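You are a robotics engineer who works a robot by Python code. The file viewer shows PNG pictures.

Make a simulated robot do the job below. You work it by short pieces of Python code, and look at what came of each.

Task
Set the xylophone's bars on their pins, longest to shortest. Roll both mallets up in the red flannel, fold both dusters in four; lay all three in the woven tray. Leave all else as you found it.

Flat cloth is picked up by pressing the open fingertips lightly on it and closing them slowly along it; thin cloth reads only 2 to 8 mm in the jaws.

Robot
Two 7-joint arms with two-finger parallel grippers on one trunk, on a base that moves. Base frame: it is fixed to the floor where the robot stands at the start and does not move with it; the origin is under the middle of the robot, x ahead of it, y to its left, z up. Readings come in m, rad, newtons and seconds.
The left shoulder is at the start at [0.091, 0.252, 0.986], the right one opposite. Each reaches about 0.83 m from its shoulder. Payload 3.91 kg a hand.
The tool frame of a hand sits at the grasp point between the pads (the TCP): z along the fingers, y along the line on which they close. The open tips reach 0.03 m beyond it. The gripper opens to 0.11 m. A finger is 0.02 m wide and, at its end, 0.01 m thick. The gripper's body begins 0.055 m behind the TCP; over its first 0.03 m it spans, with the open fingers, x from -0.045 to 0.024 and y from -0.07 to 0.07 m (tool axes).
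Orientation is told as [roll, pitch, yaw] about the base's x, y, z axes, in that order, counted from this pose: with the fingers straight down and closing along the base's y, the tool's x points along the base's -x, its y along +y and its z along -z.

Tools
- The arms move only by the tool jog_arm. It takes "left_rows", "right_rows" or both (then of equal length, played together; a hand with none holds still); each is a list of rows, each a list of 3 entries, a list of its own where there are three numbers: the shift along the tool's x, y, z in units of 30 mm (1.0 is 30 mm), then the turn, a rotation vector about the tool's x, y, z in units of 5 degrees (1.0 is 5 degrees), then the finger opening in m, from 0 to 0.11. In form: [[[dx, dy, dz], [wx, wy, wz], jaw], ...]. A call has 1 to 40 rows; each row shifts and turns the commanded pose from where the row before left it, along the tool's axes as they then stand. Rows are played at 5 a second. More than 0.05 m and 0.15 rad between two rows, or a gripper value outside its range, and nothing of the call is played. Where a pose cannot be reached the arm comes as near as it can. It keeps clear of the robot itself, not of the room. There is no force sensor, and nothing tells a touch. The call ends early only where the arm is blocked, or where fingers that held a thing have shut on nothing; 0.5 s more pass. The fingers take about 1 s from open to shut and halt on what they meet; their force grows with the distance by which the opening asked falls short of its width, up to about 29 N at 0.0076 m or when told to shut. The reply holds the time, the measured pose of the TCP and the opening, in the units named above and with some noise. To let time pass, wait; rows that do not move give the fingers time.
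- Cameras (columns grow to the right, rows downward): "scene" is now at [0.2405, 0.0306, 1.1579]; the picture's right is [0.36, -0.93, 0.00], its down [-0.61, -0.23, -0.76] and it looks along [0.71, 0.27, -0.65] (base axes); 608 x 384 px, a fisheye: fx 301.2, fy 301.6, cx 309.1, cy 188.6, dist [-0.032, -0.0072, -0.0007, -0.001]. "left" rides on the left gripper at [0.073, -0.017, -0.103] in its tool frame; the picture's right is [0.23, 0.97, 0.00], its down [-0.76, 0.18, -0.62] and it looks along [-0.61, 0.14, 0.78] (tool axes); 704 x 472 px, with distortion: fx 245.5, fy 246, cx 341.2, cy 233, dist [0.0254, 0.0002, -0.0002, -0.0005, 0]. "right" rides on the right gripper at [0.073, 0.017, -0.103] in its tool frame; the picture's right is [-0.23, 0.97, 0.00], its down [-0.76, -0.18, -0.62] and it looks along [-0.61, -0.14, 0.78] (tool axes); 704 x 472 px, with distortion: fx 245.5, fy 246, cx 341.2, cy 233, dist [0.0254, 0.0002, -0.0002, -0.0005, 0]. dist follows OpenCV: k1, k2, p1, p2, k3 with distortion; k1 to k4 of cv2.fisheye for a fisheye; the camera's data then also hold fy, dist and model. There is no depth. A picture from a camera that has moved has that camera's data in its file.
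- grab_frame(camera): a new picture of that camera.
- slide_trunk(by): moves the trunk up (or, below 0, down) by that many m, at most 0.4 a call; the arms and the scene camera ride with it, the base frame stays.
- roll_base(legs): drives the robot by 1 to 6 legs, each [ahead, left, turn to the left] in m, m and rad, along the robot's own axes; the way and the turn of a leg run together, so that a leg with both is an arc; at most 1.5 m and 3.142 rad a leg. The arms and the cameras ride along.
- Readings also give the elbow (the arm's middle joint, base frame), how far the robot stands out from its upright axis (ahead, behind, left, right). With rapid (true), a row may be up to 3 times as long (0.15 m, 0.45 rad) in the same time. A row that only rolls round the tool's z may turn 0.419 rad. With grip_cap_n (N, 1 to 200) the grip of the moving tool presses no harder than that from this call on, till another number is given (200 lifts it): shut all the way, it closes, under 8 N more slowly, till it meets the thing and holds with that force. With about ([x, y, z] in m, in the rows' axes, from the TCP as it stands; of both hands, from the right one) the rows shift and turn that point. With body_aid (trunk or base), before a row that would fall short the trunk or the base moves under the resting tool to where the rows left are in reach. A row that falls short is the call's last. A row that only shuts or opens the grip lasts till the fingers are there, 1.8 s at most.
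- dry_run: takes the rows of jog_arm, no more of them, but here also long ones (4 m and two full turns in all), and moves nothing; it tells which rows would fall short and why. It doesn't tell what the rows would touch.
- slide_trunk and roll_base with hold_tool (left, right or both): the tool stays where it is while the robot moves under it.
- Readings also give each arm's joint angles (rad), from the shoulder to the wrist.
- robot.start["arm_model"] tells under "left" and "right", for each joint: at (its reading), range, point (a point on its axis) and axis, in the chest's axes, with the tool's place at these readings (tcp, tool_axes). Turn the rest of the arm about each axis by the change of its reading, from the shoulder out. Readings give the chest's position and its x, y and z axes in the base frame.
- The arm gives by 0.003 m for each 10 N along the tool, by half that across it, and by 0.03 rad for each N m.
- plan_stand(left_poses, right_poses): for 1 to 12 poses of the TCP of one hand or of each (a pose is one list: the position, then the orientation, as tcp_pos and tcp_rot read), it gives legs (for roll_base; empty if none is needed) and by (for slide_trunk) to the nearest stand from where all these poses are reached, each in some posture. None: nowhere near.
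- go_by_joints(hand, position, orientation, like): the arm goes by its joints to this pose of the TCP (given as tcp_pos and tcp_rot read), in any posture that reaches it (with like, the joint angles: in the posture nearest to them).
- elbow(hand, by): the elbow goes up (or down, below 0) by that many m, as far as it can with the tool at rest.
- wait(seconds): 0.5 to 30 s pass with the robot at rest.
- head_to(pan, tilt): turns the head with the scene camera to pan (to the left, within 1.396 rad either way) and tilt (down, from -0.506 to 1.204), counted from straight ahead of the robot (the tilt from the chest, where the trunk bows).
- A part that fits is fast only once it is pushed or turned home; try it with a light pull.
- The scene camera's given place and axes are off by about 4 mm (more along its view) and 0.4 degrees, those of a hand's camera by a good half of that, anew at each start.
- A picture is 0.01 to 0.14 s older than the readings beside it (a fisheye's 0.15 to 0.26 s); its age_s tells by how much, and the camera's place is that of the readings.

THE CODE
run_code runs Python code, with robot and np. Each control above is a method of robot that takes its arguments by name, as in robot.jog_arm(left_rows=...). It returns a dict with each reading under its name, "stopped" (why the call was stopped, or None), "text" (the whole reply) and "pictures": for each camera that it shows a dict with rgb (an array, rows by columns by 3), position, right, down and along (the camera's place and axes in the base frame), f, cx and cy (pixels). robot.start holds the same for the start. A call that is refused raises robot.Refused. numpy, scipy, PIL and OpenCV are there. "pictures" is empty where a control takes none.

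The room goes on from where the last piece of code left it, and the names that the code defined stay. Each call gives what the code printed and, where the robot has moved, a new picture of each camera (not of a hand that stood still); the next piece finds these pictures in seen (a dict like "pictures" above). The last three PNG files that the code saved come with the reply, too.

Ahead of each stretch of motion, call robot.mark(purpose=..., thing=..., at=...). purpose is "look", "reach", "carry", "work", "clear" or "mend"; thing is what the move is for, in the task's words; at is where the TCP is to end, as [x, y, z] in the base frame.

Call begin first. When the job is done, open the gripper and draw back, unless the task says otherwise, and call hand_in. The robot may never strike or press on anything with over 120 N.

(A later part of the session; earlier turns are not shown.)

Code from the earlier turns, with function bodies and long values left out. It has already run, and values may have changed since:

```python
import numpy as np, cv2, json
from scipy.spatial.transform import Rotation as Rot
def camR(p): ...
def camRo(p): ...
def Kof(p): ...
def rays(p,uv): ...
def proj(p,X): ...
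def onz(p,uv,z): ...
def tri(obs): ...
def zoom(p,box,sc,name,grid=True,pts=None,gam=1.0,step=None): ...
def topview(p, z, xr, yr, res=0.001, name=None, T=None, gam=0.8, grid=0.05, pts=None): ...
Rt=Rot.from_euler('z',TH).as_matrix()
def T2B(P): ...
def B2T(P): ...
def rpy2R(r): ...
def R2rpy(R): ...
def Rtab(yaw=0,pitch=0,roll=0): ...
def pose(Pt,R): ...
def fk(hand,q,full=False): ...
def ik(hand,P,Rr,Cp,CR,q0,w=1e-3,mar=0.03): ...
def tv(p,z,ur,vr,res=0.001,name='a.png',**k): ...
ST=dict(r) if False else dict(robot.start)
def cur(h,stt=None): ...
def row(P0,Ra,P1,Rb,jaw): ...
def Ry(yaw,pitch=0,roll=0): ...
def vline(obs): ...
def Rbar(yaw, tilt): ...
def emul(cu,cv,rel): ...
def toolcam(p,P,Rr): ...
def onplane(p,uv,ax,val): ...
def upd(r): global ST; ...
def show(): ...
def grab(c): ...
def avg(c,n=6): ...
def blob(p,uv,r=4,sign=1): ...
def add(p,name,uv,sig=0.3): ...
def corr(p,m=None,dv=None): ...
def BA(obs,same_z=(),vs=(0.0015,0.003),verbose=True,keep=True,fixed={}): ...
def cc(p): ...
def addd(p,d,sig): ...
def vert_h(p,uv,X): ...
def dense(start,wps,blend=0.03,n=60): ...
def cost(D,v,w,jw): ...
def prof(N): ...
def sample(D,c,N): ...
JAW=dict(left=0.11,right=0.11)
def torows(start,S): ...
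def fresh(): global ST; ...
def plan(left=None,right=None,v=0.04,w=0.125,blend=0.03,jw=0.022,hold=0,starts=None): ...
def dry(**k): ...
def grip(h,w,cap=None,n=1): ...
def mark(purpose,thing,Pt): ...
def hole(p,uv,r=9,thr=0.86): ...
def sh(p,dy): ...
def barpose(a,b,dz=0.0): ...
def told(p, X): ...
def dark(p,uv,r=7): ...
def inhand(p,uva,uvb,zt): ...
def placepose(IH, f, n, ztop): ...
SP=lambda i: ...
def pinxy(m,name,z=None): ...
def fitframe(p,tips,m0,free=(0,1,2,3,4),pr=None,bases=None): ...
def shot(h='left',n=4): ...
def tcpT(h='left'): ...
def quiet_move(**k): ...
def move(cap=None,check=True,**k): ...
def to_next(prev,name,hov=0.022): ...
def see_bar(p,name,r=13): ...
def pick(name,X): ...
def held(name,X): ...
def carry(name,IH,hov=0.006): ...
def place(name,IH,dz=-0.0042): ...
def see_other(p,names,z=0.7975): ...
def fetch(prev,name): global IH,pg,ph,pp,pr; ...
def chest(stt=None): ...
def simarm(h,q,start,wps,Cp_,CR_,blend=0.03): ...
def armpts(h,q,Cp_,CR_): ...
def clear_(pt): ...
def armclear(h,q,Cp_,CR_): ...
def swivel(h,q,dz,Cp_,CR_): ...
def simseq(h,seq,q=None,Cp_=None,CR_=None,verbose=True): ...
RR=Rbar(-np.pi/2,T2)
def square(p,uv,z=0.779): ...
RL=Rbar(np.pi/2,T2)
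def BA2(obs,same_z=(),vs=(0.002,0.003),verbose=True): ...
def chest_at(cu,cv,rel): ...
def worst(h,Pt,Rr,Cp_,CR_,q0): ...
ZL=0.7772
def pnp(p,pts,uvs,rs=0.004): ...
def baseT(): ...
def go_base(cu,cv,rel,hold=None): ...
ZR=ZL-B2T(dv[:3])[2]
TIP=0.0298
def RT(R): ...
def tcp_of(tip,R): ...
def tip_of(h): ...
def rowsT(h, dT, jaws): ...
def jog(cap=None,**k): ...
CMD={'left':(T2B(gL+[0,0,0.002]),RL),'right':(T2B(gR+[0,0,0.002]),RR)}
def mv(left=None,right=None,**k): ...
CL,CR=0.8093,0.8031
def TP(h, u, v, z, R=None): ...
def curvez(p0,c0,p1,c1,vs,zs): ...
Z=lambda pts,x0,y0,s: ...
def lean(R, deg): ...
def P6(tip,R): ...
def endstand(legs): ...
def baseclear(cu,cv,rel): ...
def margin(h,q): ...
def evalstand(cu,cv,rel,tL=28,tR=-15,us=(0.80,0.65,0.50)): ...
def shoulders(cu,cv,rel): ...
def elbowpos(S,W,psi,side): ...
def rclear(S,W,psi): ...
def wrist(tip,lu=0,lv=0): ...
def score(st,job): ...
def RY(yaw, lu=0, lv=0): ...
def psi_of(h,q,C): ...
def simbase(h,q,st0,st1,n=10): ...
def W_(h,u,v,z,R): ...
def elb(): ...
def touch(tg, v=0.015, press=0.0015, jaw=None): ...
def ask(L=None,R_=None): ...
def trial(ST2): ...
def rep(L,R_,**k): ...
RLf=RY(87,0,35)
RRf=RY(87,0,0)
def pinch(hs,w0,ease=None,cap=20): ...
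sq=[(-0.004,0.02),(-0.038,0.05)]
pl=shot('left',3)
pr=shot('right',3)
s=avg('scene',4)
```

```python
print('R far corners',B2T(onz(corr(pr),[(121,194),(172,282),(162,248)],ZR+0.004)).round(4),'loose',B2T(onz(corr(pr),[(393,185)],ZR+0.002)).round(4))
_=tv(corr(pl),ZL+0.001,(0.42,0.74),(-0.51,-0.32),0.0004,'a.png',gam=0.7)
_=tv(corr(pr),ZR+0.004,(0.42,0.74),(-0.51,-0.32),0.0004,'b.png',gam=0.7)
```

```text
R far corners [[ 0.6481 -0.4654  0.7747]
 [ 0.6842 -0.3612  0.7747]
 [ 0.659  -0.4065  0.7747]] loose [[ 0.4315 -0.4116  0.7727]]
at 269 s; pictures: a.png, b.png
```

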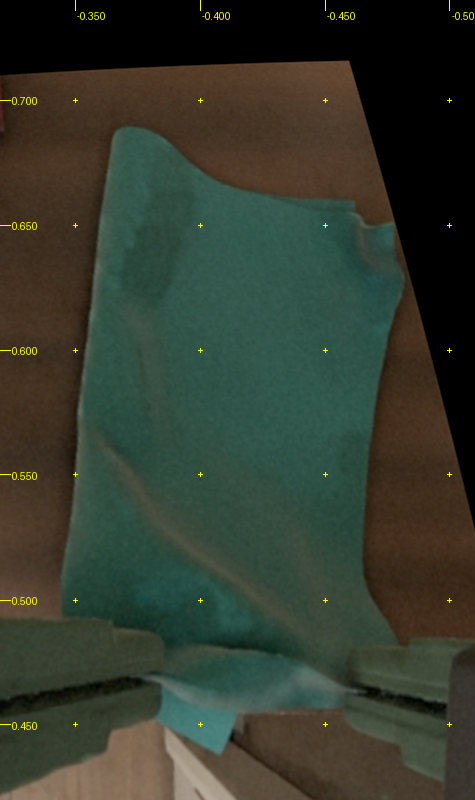

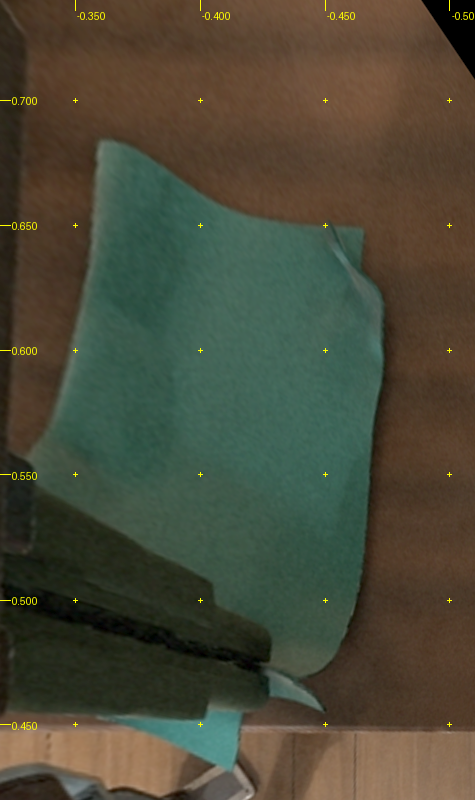

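```python
RLg=RY(87,0,35); RRg=RY(87,18,0)
L=[(0.50,-0.367,0.088,RLf),(0.56,-0.372,0.092,RLf),(0.62,-0.377,0.058,RLg),(0.645,-0.379,0.014,RLg)]
R_=[(0.487,-0.443,0.084,RY(87,2,0)),(0.542,-0.446,0.086,RY(87,8,0)),(0.597,-0.449,0.052,RY(87,15,0)),(0.618,-0.451,0.010,RRg)]
mark('work','duster',TP('right',*R_[-1]))
mv(left=[(TP('left',*x),x[3],0) for x in L],right=[(TP('right',*x),x[3],0) for x in R_],v=0.02,blend=0.02)
show(); elb()
pl=shot('left',3); pr=shot('right',3); s=avg('scene',4)
zoom(pl,(240,0,560,280),3,'a.png',gam=0.6); zoom(pr,(240,80,520,300),3.3,'b.png',gam=0.55)
zoom(s,(220,130,340,230),7,'c.png',gam=0.7)
```

```text
left T [ 0.6444 -0.3612  0.8187] rpy [-2.  35.3 86.6] w 0.0022 q [1.431, 0.768, -1.559, 1.796, -2.428, 0.822, 0.689] el [0.7704 0.0171 1.0611]
right T [ 0.6093 -0.4508  0.8125] rpy [-18.   -1.1  87.2] w 0.0026 q [1.372, -0.155, -1.051, 0.778, 0.84, -1.23, -1.763] el [ 0.2564 -0.3619  1.0252]
base [0.2352 0.0118] -1.017 chest [0.2419, 0.0596, 1.195] t 271.8
psi 47 clear 0.088
at 272 s; pictures: scene, right, left, a.png, b.png, c.png
```

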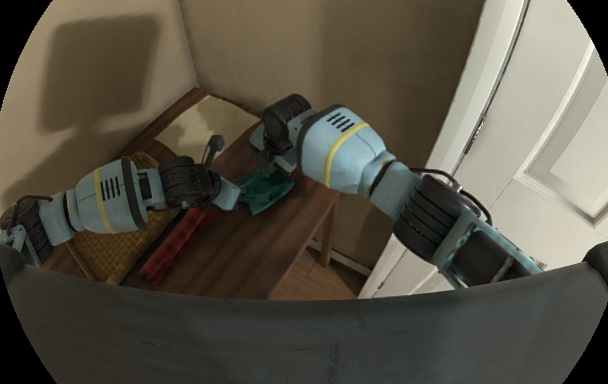

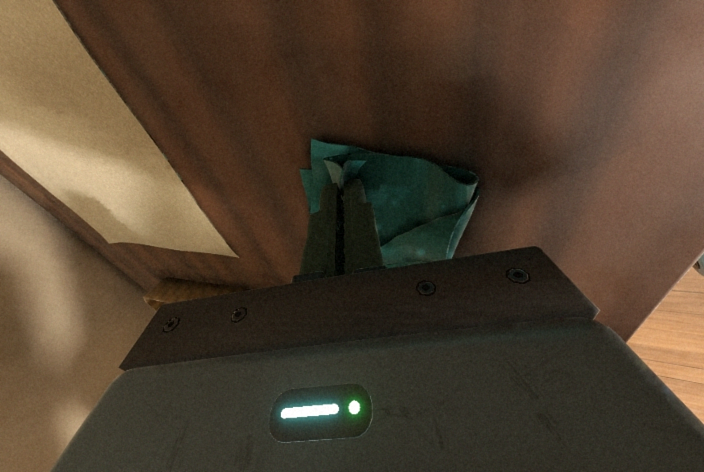

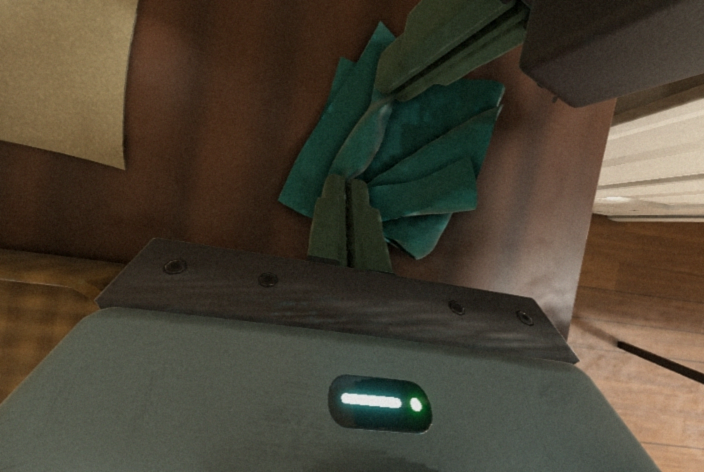

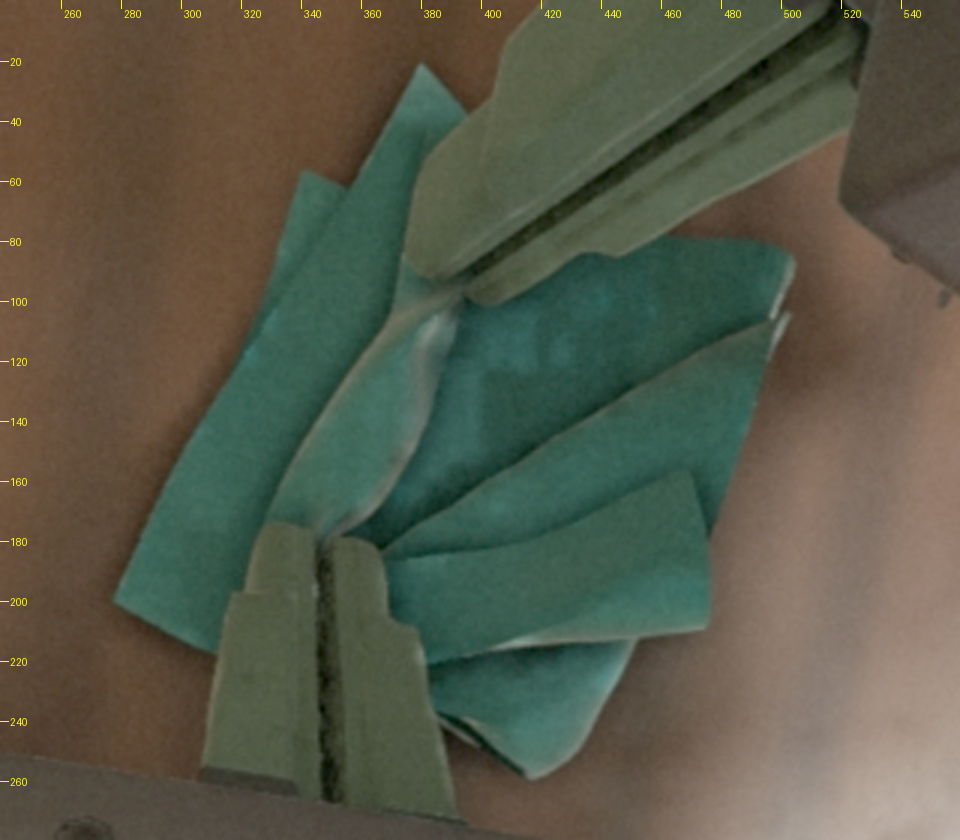

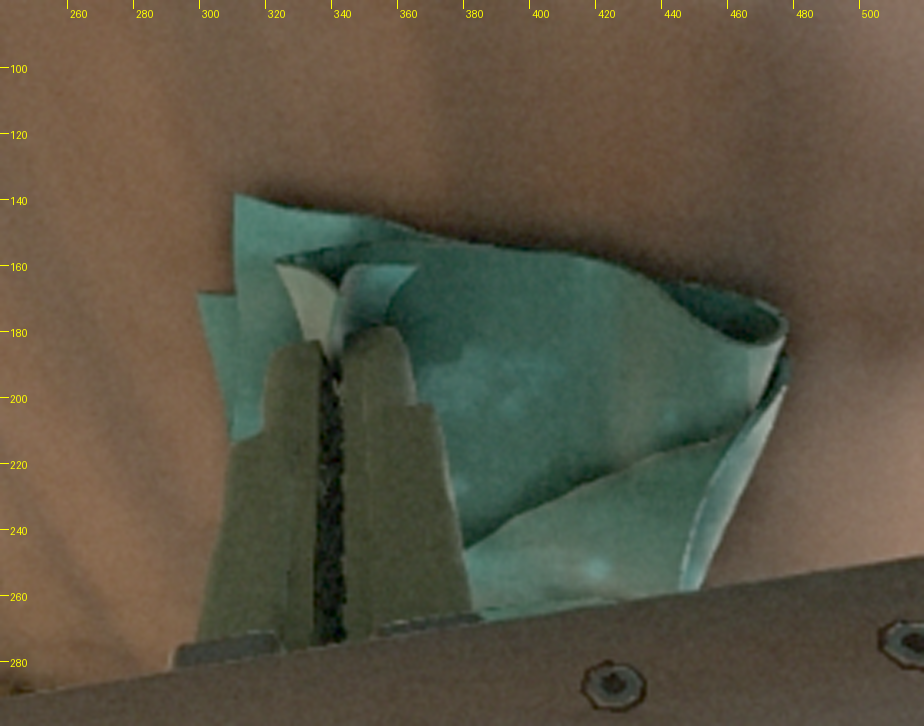

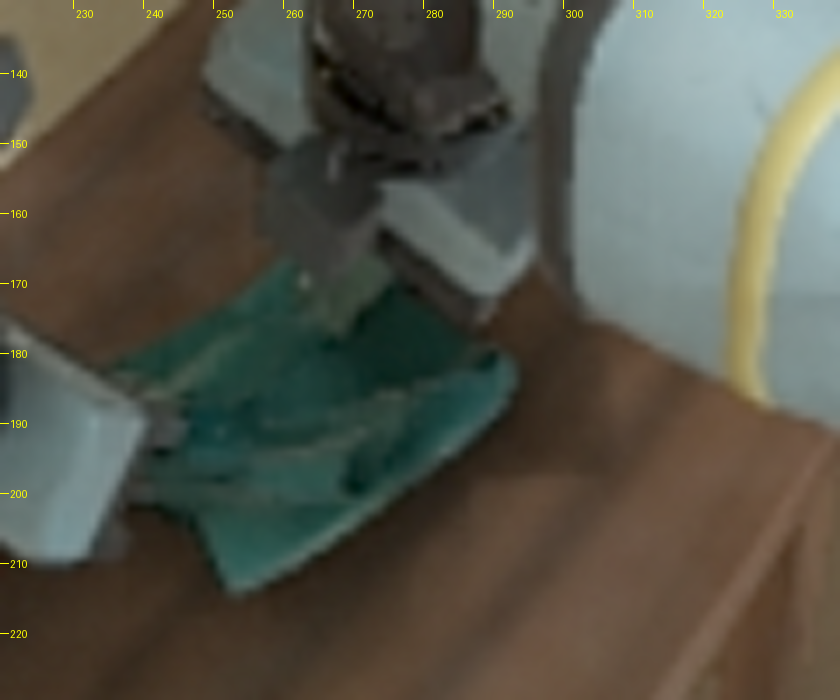

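```python
show()
print(JAW, CMD)
```

```text
left T [ 0.6444 -0.3612  0.8187] rpy [-2.  35.3 86.6] w 0.0022 q [1.431, 0.768, -1.559, 1.796, -2.428, 0.822, 0.689] el [0.7704 0.0171 1.0611]
right T [ 0.6093 -0.4508  0.8125] rpy [-18.   -1.1  87.2] w 0.0026 q [1.372, -0.155, -1.051, 0.778, 0.84, -1.23, -1.763] el [ 0.2564 -0.3619  1.0252]
base [0.2352 0.0118] -1.017 chest [0.2419, 0.0596, 1.195] t 271.8
{'left': 0.0, 'right': 0.0} {'left': (array([ 0.7231, -0.1551,  0.8187]), array([[ 0.1917, -0.9667,  0.1695],
       [-0.797 , -0.2542, -0.548 ],
       [ 0.5728, -0.03  , -0.8192]])), 'right': (array([ 0.7149, -0.2509,  0.8124]), array([[ 0.2476, -0.9228,  0.2952],
       [-0.9687, -0.2307,  0.0913],
       [-0.0162, -0.3086, -0.9511]]))}
at 272 s; pictures: none, as the robot has not moved
```

```python
from PIL import Image
pl=avg('left',4); pr=avg('right',4); ps=avg('scene',4)
Image.fromarray(pl['rgb'].astype(np.uint8)).resize((1408,944),Image.LANCZOS).save('a.png')
Image.fromarray(pr['rgb'].astype(np.uint8)).resize((1408,944),Image.LANCZOS).save('b.png')
Image.fromarray(ps['rgb'].astype(np.uint8)).resize((1216,768),Image.LANCZOS).save('c.png')
```

```text
at 272 s; pictures: a.png, b.png, c.png
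```

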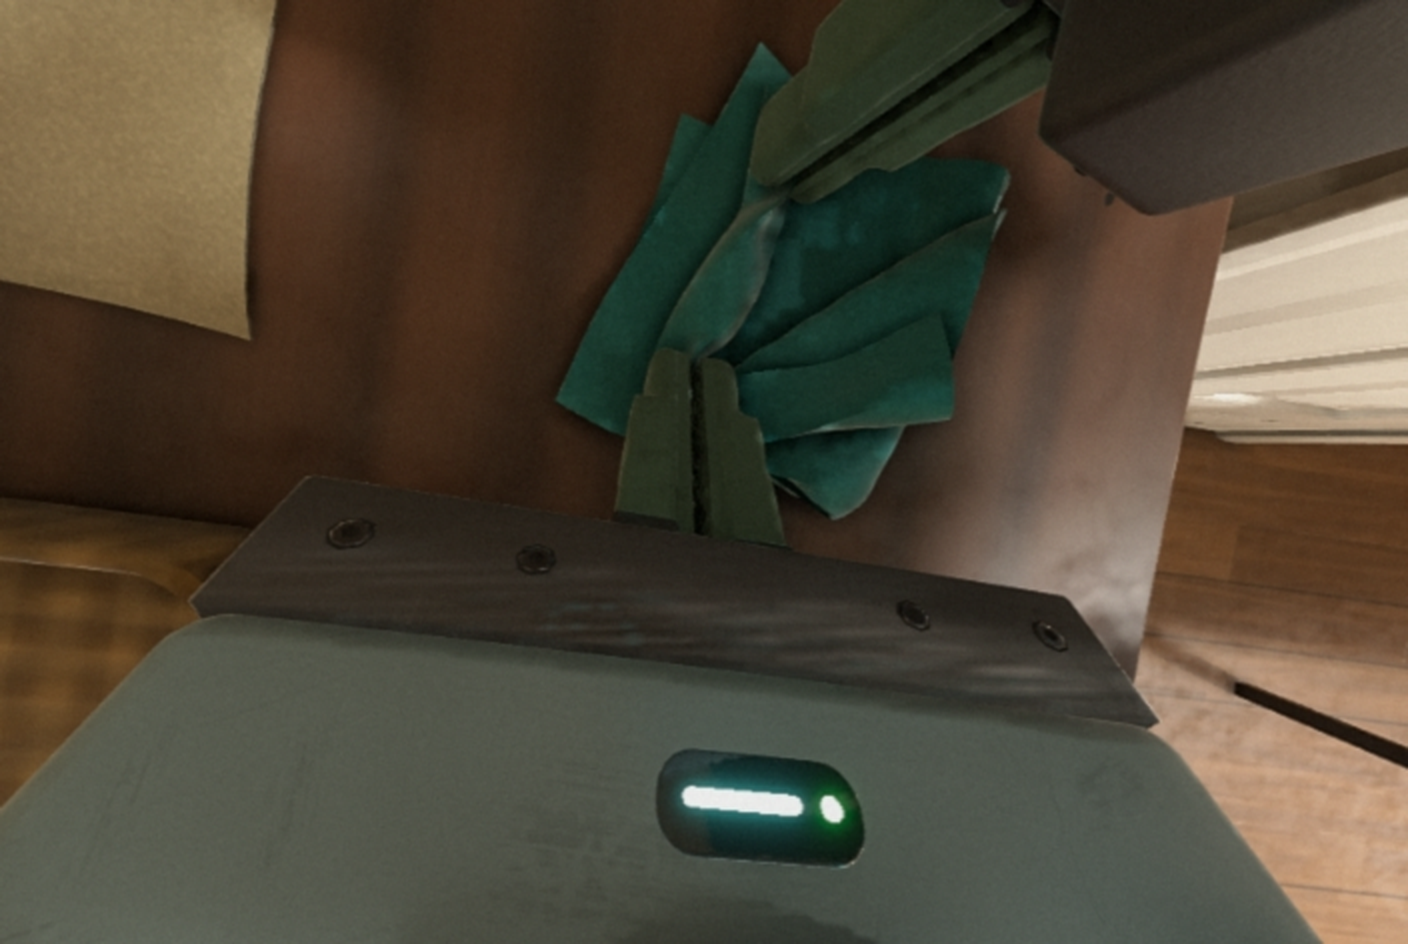

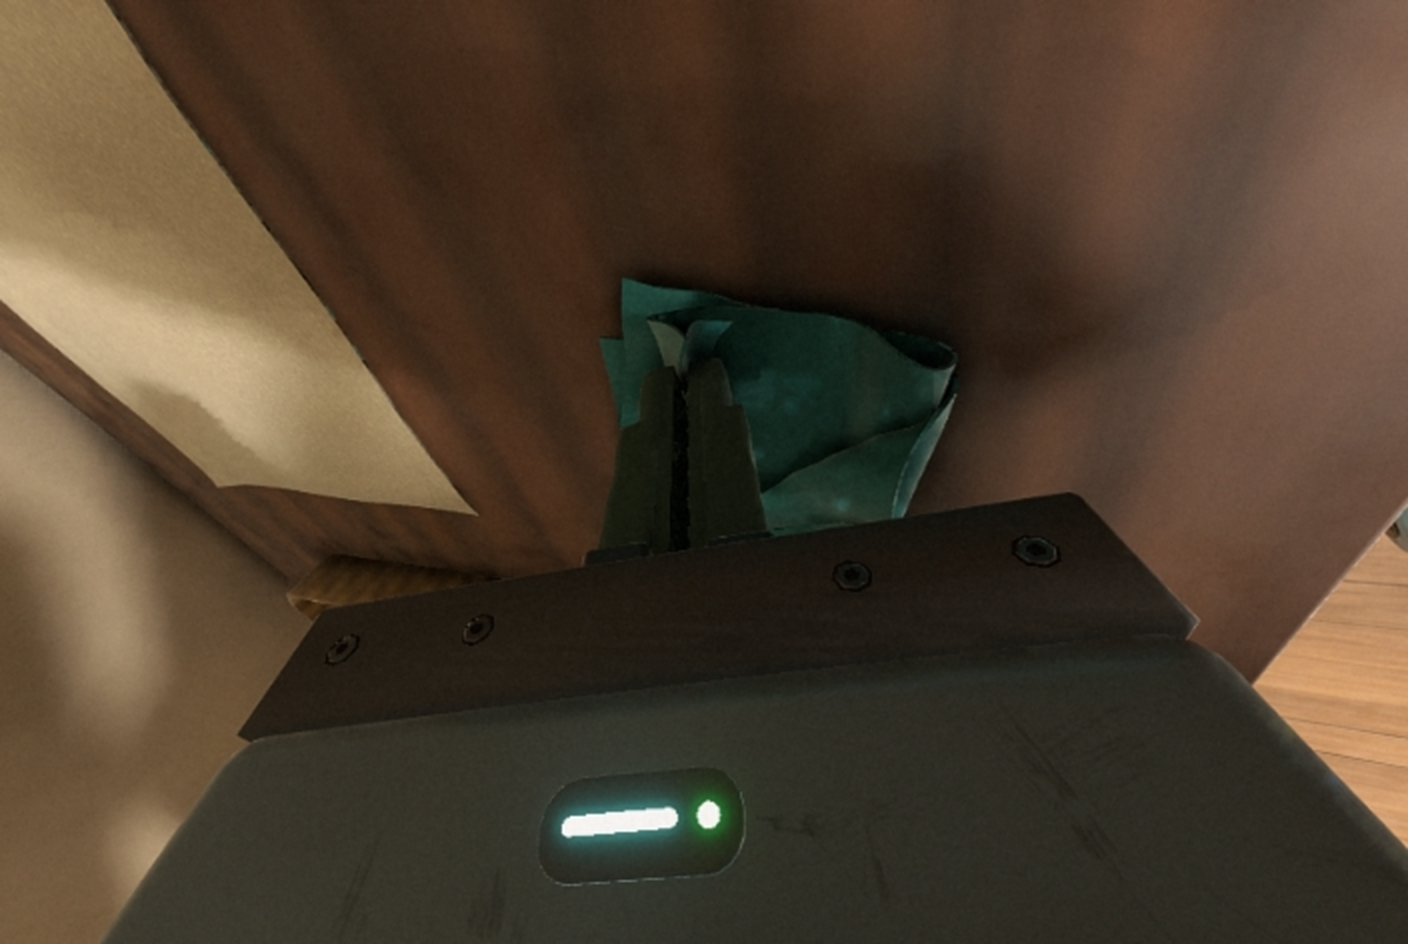

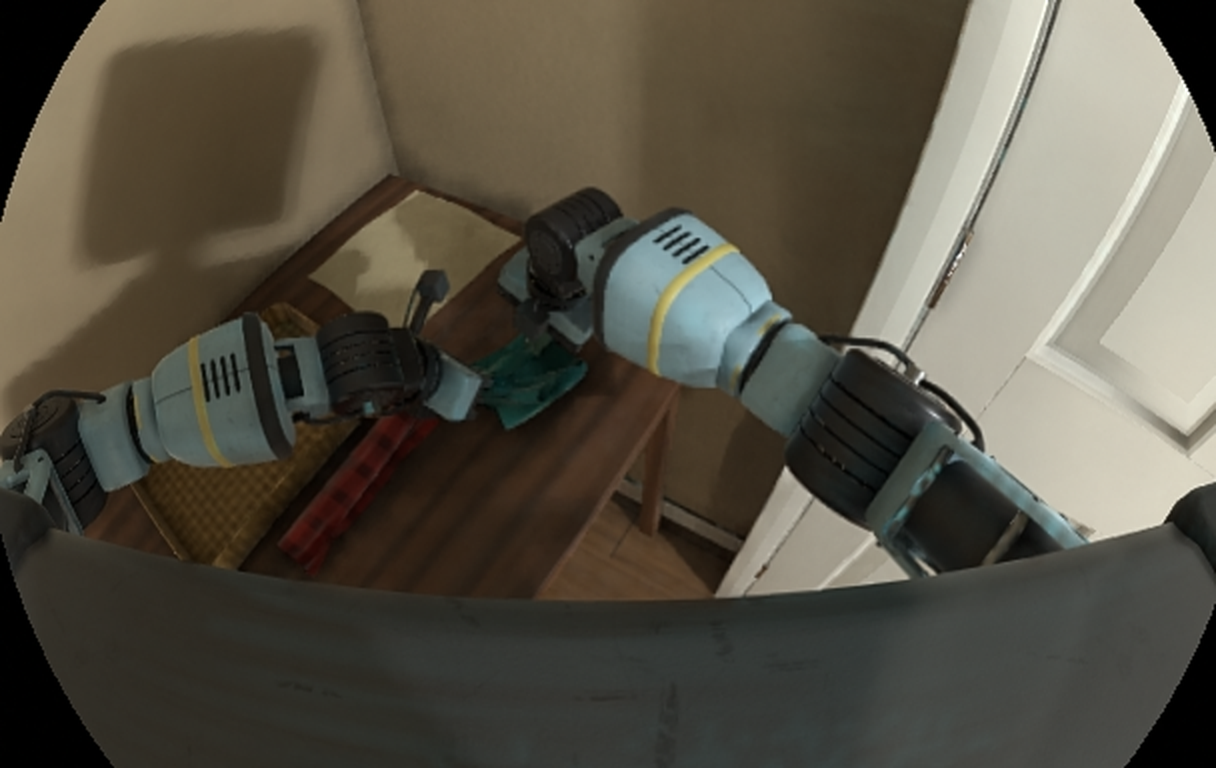

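```python
_=tv(pl,ZL+0.004,(0.50,0.74),(-0.55,-0.31),res=0.0003,name='a.png',gam=0.7) if False else None
_=tv(pl,ZL+0.004,(0.50,0.74),(-0.55,-0.31),res=0.0003,name='a.png')
_=zoom(pl,(260,0,540,280),4,'b.png',gam=0.6)
_=zoom(pr,(280,120,500,290),5,'c.png',gam=0.6)
print(tip_of('left'),tip_of('right'))
```

```text
[ 0.6445 -0.3784  0.7944] [ 0.6185 -0.4507  0.7842]
at 272 s; pictures: a.png, b.png, c.png
```

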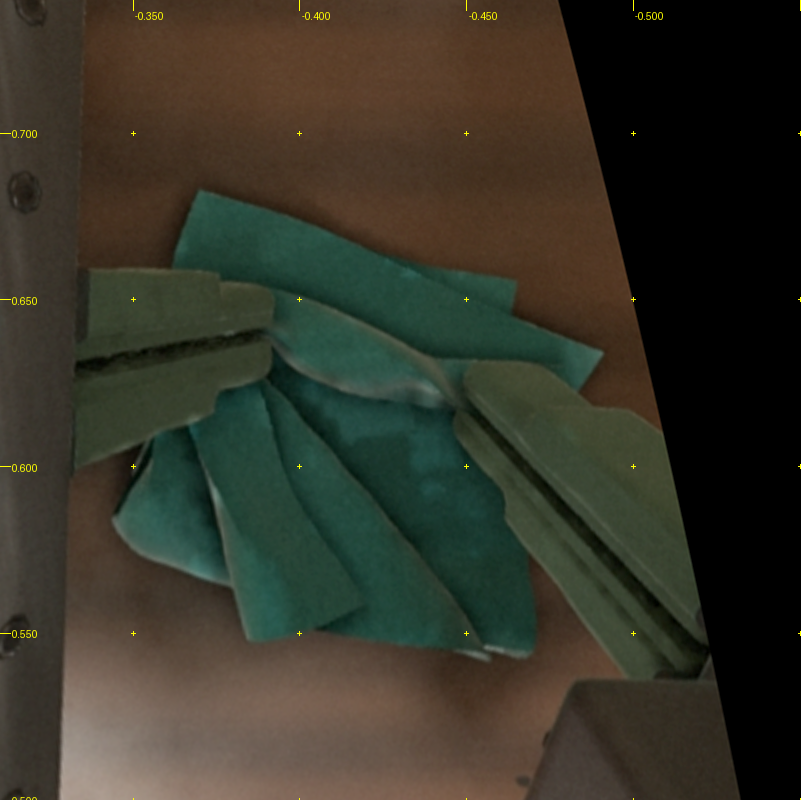

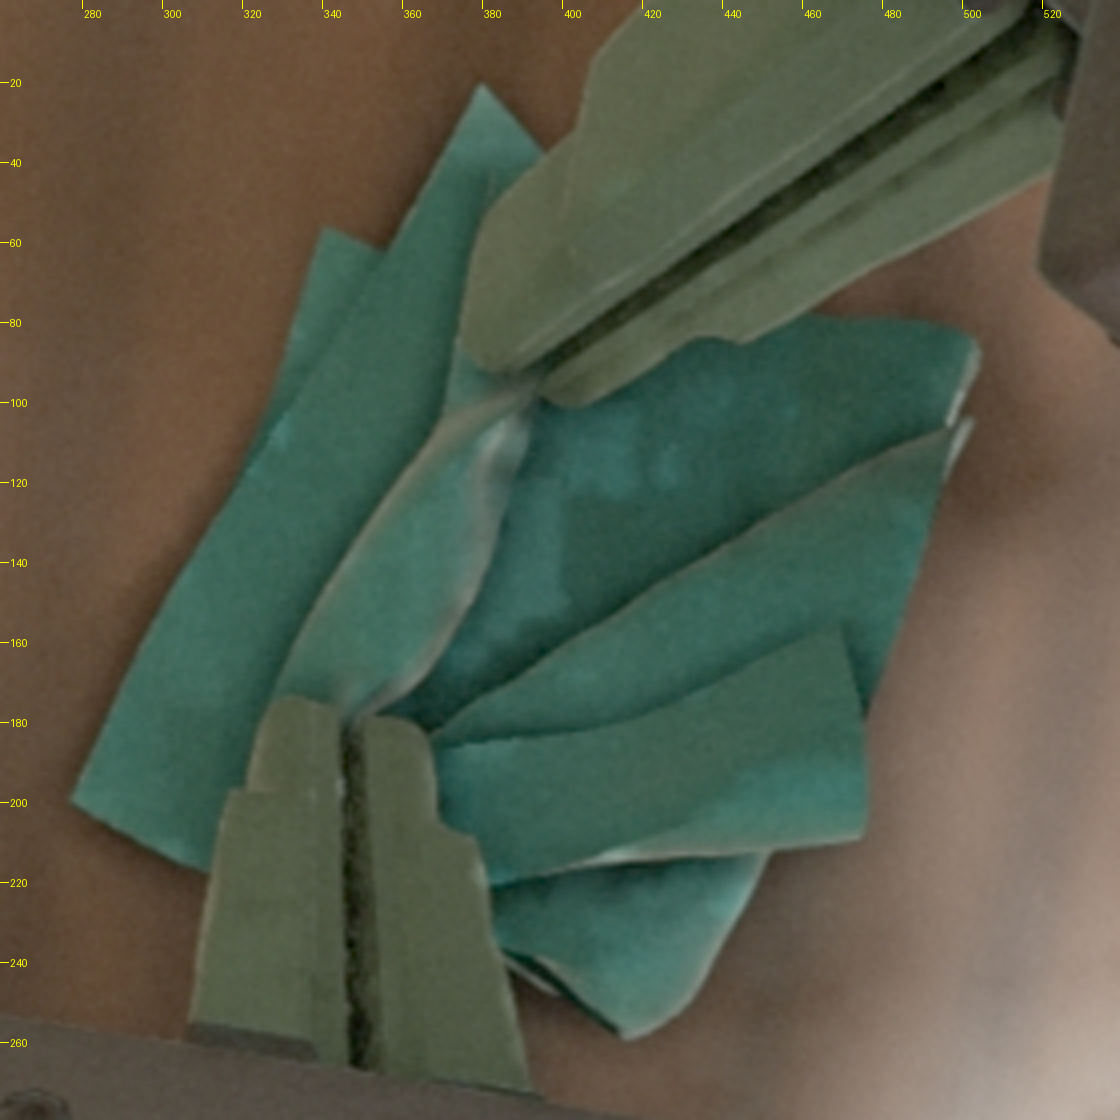

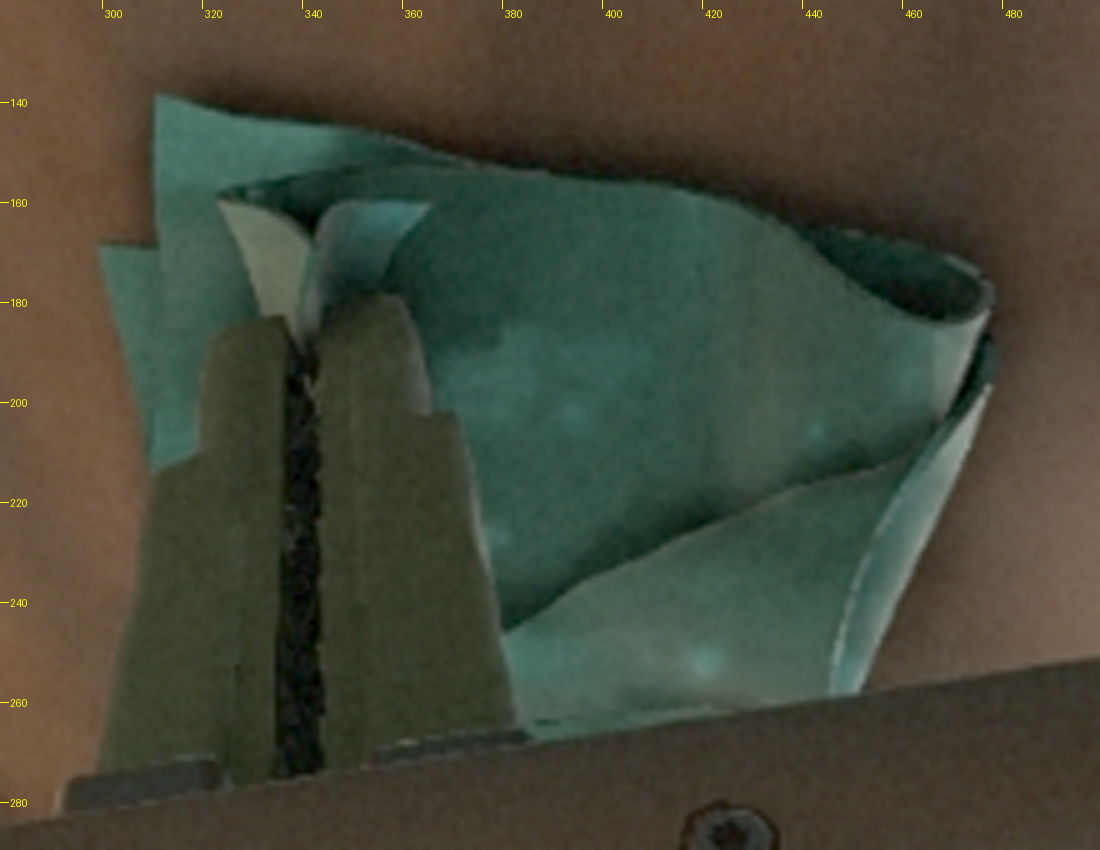

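```python
print(Rot.from_matrix(Rt.T@RL).as_matrix().round(2),Rot.from_matrix(Rt.T@RR).as_matrix().round(2),CL,CR,TIP)
P=TP('right',0.618-0.016,-0.452,0.0125,RRg)
mark('work','teal duster',P)
r=mv(right=[(P,RRg,0.034)],v=0.03)
show()
pl=avg('left',4); pr=avg('right',4)
_=zoom(pl,(260,0,540,280),4,'a.png',gam=0.6)
_=zoom(pr,(240,110,500,290),4,'b.png',gam=0.6)
```

```text
[[-0.   -1.   -0.  ]
 [-0.97  0.   -0.22]
 [ 0.22 -0.   -0.97]] [[-0.    1.   -0.  ]
 [ 0.97  0.    0.22]
 [ 0.22  0.   -0.97]] 0.8093 0.8031 0.0298
left T [ 0.6444 -0.3616  0.8189] rpy [-2.  35.3 86.6] w 0.0022 q [1.431, 0.766, -1.559, 1.796, -2.426, 0.824, 0.689] el [0.77   0.0161 1.0609]
right T [ 0.5926 -0.4517  0.8148] rpy [-18.1  -1.1  87.1] w 0.0346 q [1.34, -0.084, -1.052, 0.916, 0.831, -1.274, -1.719] el [ 0.2351 -0.3733  1.013 ]
base [0.2352 0.0118] -1.017 chest [0.2419, 0.0595, 1.195] t 273.1
at 273 s; pictures: scene, right, a.png, b.png
```

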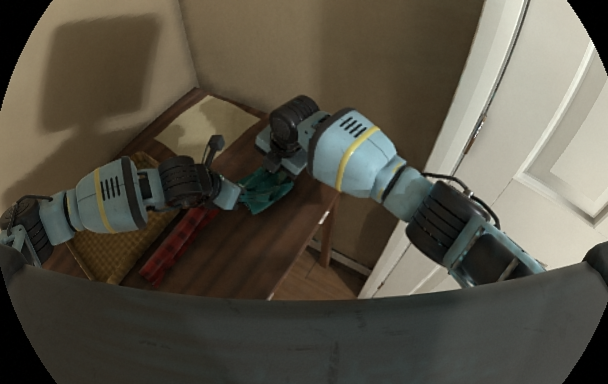

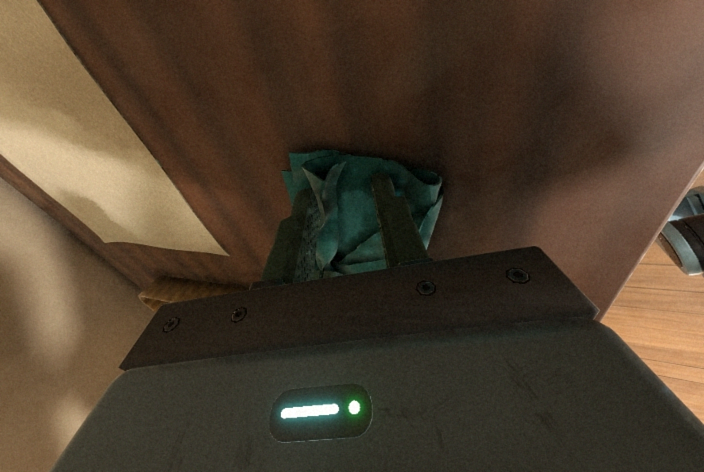

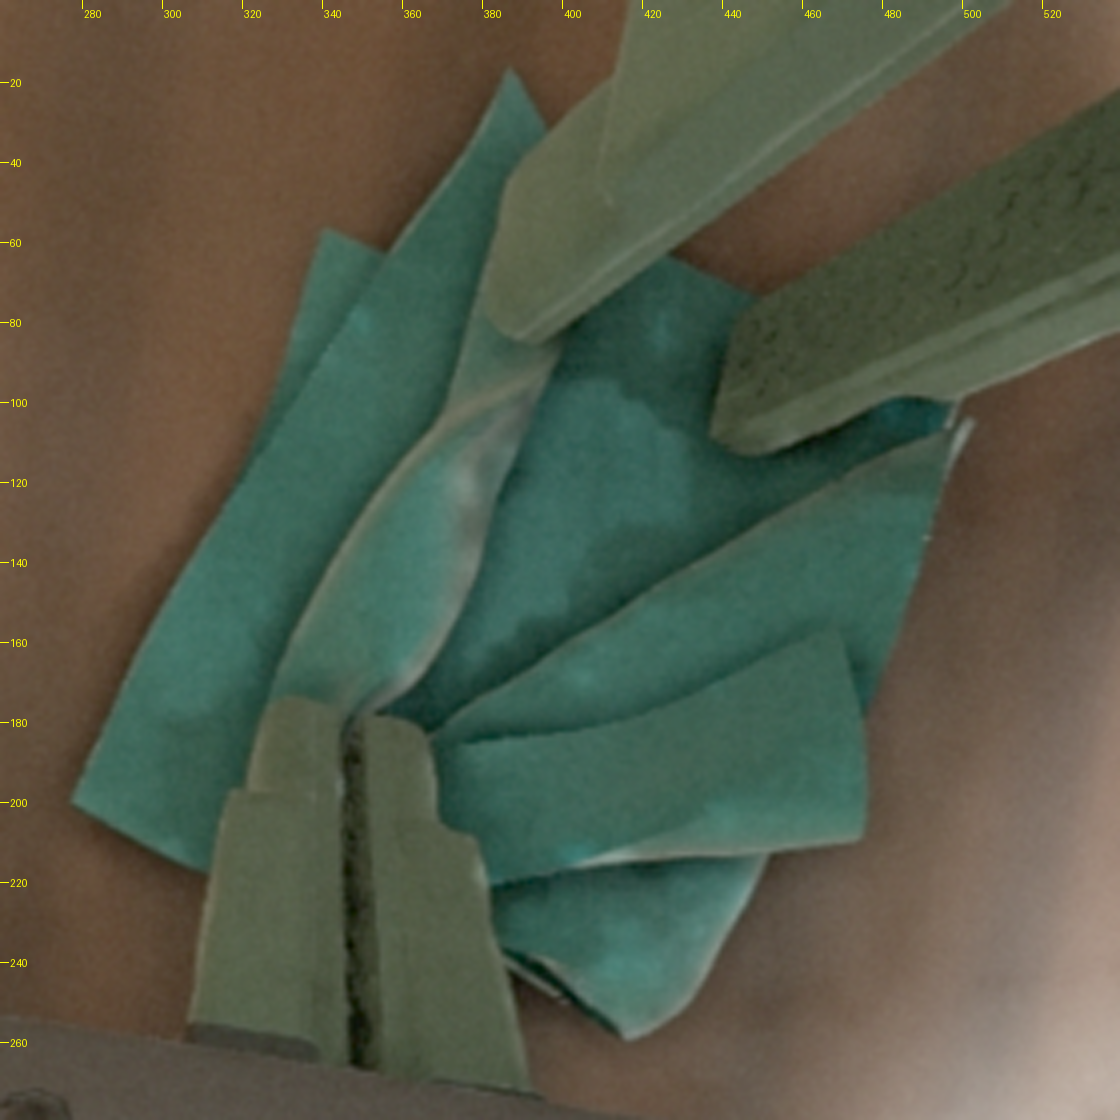

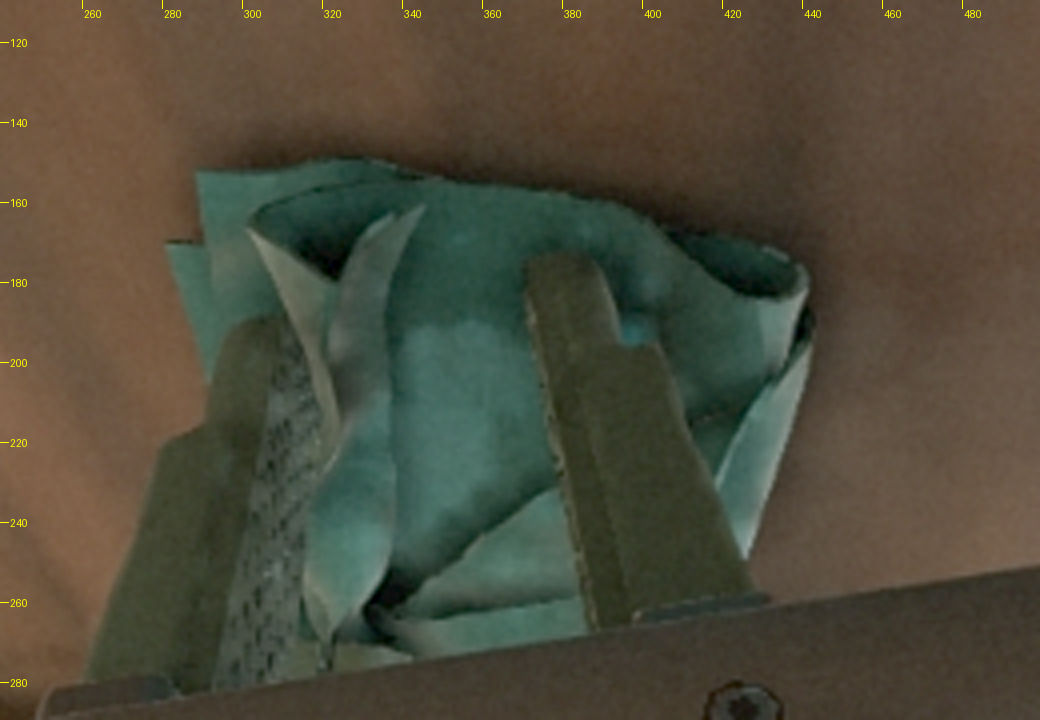

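```python
P=TP('right',0.602+0.066,-0.457,0.012,RRg)
mark('work','teal duster',P)
r=mv(right=[(P,RRg,0.034)],v=0.045)
show()
pl=avg('left',4); pr=avg('right',4)
_=zoom(pl,(240,0,540,280),3,'a.png',gam=0.6)
_=zoom(pr,(280,100,600,300),4,'b.png',gam=0.6)
```

```text
DRY: right hand would fall short: row 2, 3 (row 2: the arm is stretched; short by 0.01 m and 0.0 rad; the last pose is in reach with the trunk moved by -0.05 m; with body_aid the robot looks for a place from which the rows are in reach)
Traceback (most recent call last):
  File "code131", line 3, in <module>
    r=mv(right=[(P,RRg,0.034)],v=0.045)
  File "code74", line 6, in mv
    r=move(left=left,right=right,starts=st or None,**k)
  File "code29", line 14, in move
    if 'every row is in reach' not in t: print('DRY:',t); raise RuntimeError('not in reach')
                                                          ^^^^^^^^^^^^^^^^^^^^^^^^^^^^^^^^^^
RuntimeError: not in reach
at 273 s; pictures: scene
```

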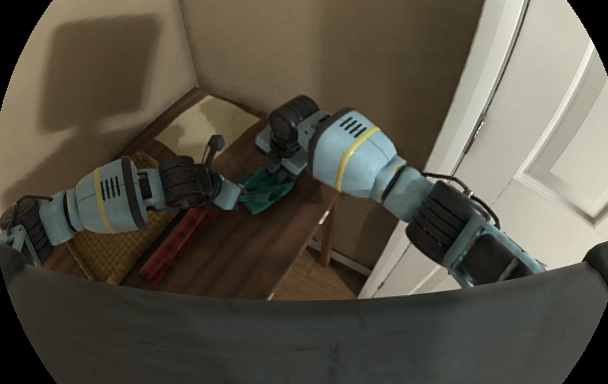

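```python
def trail(h,u,v,zo,l,w,yaw=87):
    R=RY(yaw,l,0); s,c=np.sin(np.radians(l)),np.cos(np.radians(l))
    return (TP(h,u+w/2*c,v,zo+(w/2+0.01)*s,R),R,w)
wp=[trail('right',0.612,-0.454,0.0038,21,0.028),trail('right',0.652,-0.458,0.004,31,0.024)]
_=dry(right=wp,v=0.045)
_=simseq('right',[(x[0],x[1]) for x in wp])
```

```text
4 rows: every row is in reach
r [ 0.614 -0.454  0.814] q [ 1.36 -0.14 -1.04  0.8   0.84 -1.19 -1.77] el [ 0.25 -0.36  1.02] clear 0.077 err 0.000
r [ 0.647 -0.458  0.815] q [ 1.35 -0.19 -0.99  0.7   0.87 -0.99 -1.86] el [ 0.26 -0.35  1.02] clear 0.086 err 0.000
at 273 s; pictures: scene
```

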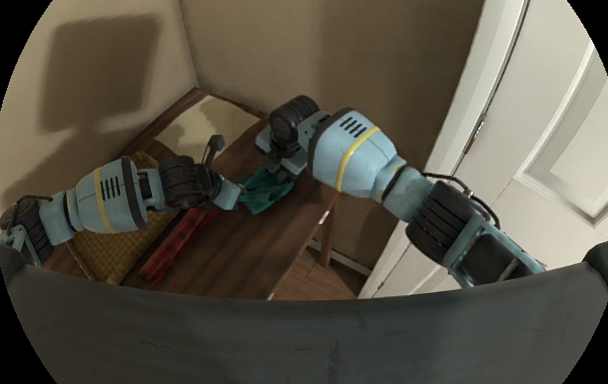

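```python
mark('work','teal duster',wp[-1][0])
r=mv(right=wp,v=0.035)
show()
pl=avg('left',4); pr=avg('right',4)
_=zoom(pl,(240,0,540,280),3,'a.png',gam=0.6)
_=zoom(pr,(280,100,600,300),4,'b.png',gam=0.6)
```

```text
left T [ 0.6444 -0.3617  0.8189] rpy [-2.  35.3 86.6] w 0.0022 q [1.431, 0.766, -1.559, 1.796, -2.426, 0.824, 0.689] el [0.77   0.0161 1.0609]
right T [ 0.6469 -0.4582  0.815 ] rpy [-31.1  -1.5  87.6] w 0.0243 q [1.351, -0.188, -0.979, 0.696, 0.866, -0.986, -1.871] el [ 0.2622 -0.3534  1.022 ]
base [0.2352 0.0118] -1.017 chest [0.2419, 0.0595, 1.195] t 274.4
at 274 s; pictures: scene, right, a.png, b.png
```

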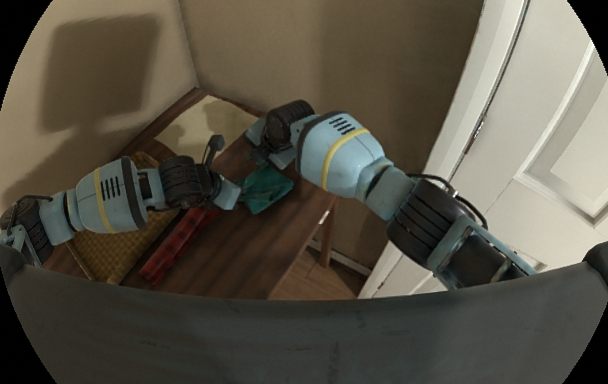

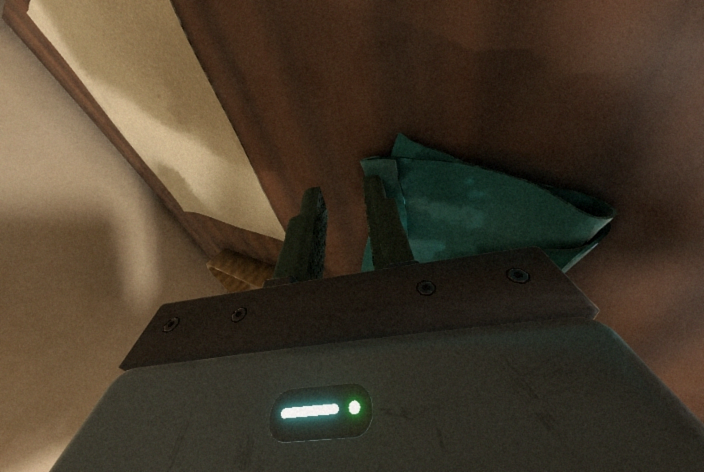

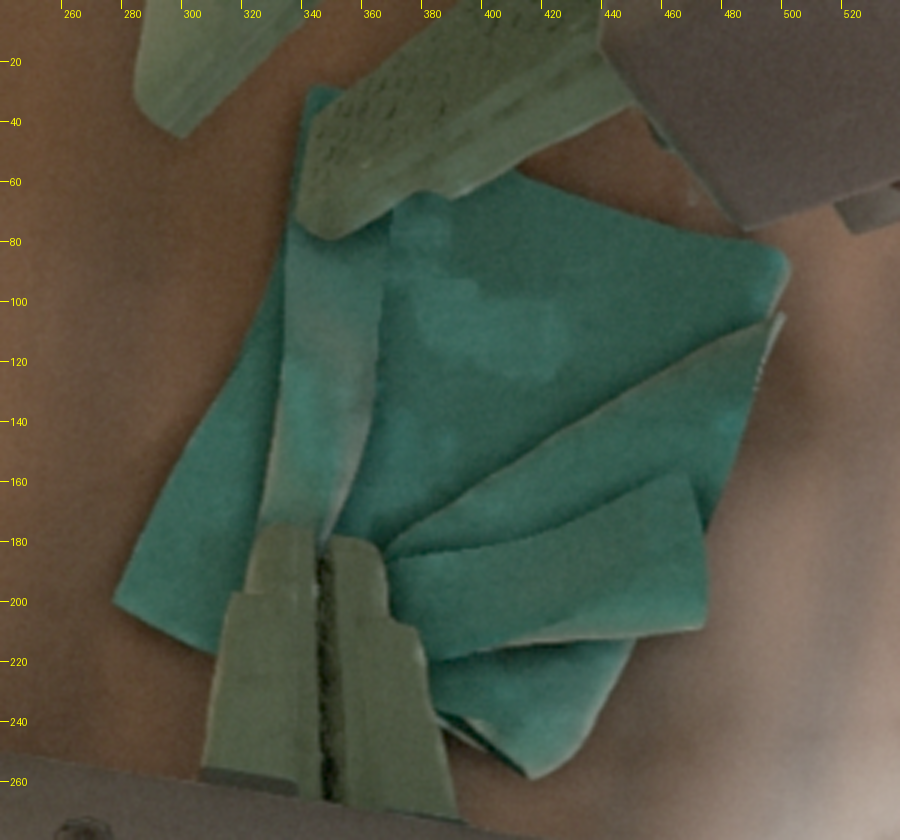

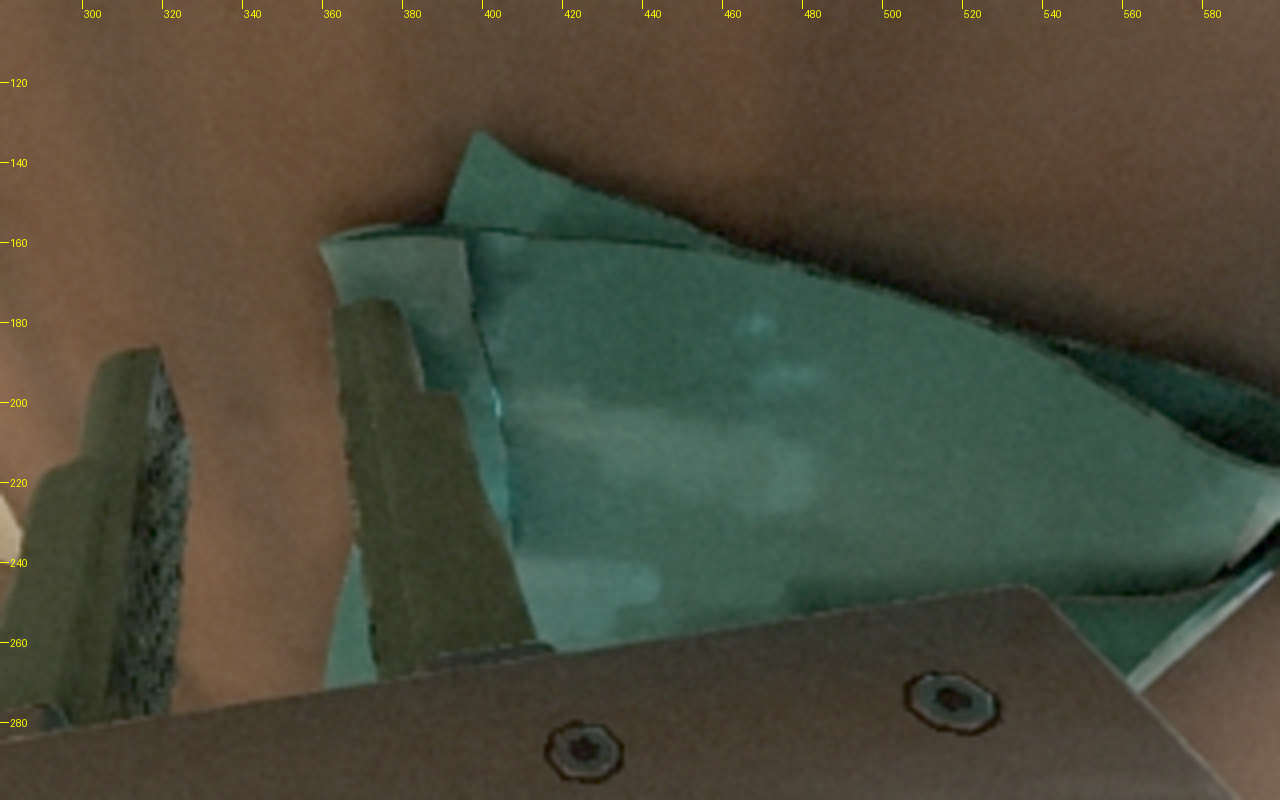

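```python
for z in (0.006,0.012):
    print(z,B2T(onz(pl,np.array([[469,157],[475,209],[420,177],[368,185],[420,214],[383,220],[494,106],[503,86],[278,200],[342,28],[415,259]],float),ZL+z)).round(3)[:,:2].tolist())
for yaw,lu in ((35,10),(45,10),(30,0),(60,10)):
    Rp=RY(yaw,lu,0)
    print(yaw,lu)
    _=simseq('right',[W_('right',0.63,-0.45,0.05,RY(75,20,0)),W_('right',0.565,-0.41,0.04,Rp),W_('right',0.565,-0.405,0.008,Rp),W_('right',0.60,-0.44,0.03,RY(yaw+25,14,0)),W_('right',0.635,-0.455,0.008,RY(yaw+50,24,0))])
```

```text
0.006 [[0.56, -0.418], [0.549, -0.384], [0.592, -0.399], [0.626, -0.388], [0.587, -0.375], [0.612, -0.367], [0.549, -0.454], [0.545, -0.468], [0.682, -0.37], [0.657, -0.48], [0.586, -0.344]]
0.012 [[0.564, -0.416], [0.553, -0.383], [0.594, -0.398], [0.627, -0.388], [0.59, -0.374], [0.614, -0.367], [0.553, -0.451], [0.55, -0.464], [0.681, -0.369], [0.657, -0.476], [0.588, -0.345]]
35 10
r [ 0.62  -0.45   0.852] q [ 1.39 -0.15 -0.99  0.86  0.81 -1.3  -1.52] el [ 0.26 -0.37  1.03] clear 0.086 err 0.000
r [ 0.56  -0.41   0.843] q [ 1.24 -0.08 -0.94  1.18  0.66 -1.61 -0.71] el [ 0.22 -0.36  0.99] clear 0.086 err 0.000
r [ 0.56  -0.405  0.811] q [ 1.21 -0.09 -0.96  1.13  0.64 -1.54 -0.73] el [ 0.22 -0.35  0.98] clear 0.096 err 0.000
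r [ 0.593 -0.44   0.833] q [ 1.34 -0.13 -0.99  0.93  0.75 -1.41 -1.23] el [ 0.25 -0.36  1.02] clear 0.088 err 0.000
r [ 0.623 -0.455  0.809] q [ 1.35 -0.16 -1.02  0.77  0.83 -1.12 -1.76] el [ 0.25 -0.36  1.02] clear 0.088 err 0.000
45 10
r [ 0.62  -0.45   0.852] q [ 1.39 -0.15 -0.99  0.86  0.81 -1.3  -1.52] el [ 0.26 -0.37  1.03] clear 0.086 err 0.000
r [ 0.56  -0.41   0.843] q [ 1.26 -0.07 -0.97  1.18  0.7  -1.6  -0.87] el [ 0.22 -0.36  0.99] clear 0.086 err 0.000
r [ 0.56  -0.405  0.811] q [ 1.22 -0.08 -1.    1.13  0.67 -1.53 -0.88] el [ 0.22 -0.36  0.98] clear 0.093 err 0.000
r [ 0.593 -0.44   0.833] q [ 1.35 -0.12 -1.02  0.93  0.78 -1.39 -1.4 ] el [ 0.25 -0.37  1.02] clear 0.086 err 0.000
r [ 0.623 -0.455  0.809] q [ 1.36 -0.15 -1.05  0.77  0.86 -1.11 -1.93] el [ 0.25 -0.36  1.02] clear 0.086 err 0.000
30 0
r [ 0.62  -0.45   0.852] q [ 1.39 -0.15 -0.99  0.86  0.81 -1.3  -1.52] el [ 0.26 -0.37  1.03] clear 0.086 err 0.000
r [ 0.565 -0.41   0.844] q [ 1.34 -0.2  -0.96  0.94  0.66 -1.7  -0.66] el [ 0.26 -0.35  1.02] clear 0.086 err 0.000
r [ 0.565 -0.405  0.812] q [ 1.3  -0.21 -0.99  0.88  0.64 -1.62 -0.68] el [ 0.26 -0.34  1.01] clear 0.110 err 0.000
r [ 0.593 -0.44   0.833] q [ 1.34 -0.13 -0.98  0.93  0.74 -1.41 -1.15] el [ 0.25 -0.36  1.02] clear 0.089 err 0.000
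r [ 0.623 -0.455  0.809] q [ 1.34 -0.16 -1.    0.77  0.82 -1.13 -1.68] el [ 0.25 -0.36  1.02] clear 0.088 err 0.000
60 10
r [ 0.62  -0.45   0.852] q [ 1.39 -0.15 -0.99  0.86  0.81 -1.3  -1.52] el [ 0.26 -0.37  1.03] clear 0.086 err 0.000
r [ 0.56  -0.41   0.843] q [ 1.28 -0.05 -1.02  1.18  0.74 -1.58 -1.11] el [ 0.22 -0.37  1.  ] clear 0.085 err 0.000
r [ 0.56  -0.405  0.811] q [ 1.25 -0.06 -1.04  1.13  0.72 -1.51 -1.12] el [ 0.22 -0.36  0.99] clear 0.089 err 0.000
r [ 0.593 -0.44   0.833] q [ 1.37 -0.11 -1.06  0.93  0.82 -1.38 -1.64] el [ 0.25 -0.37  1.02] clear 0.083 err 0.000
r [ 0.623 -0.455  0.809] q [ 1.37 -0.14 -1.09  0.77  0.9  -1.1  -2.18] el [ 0.25 -0.36  1.02] clear 0.083 err 0.000
at 274 s; pictures: none, as the robot has not moved
```

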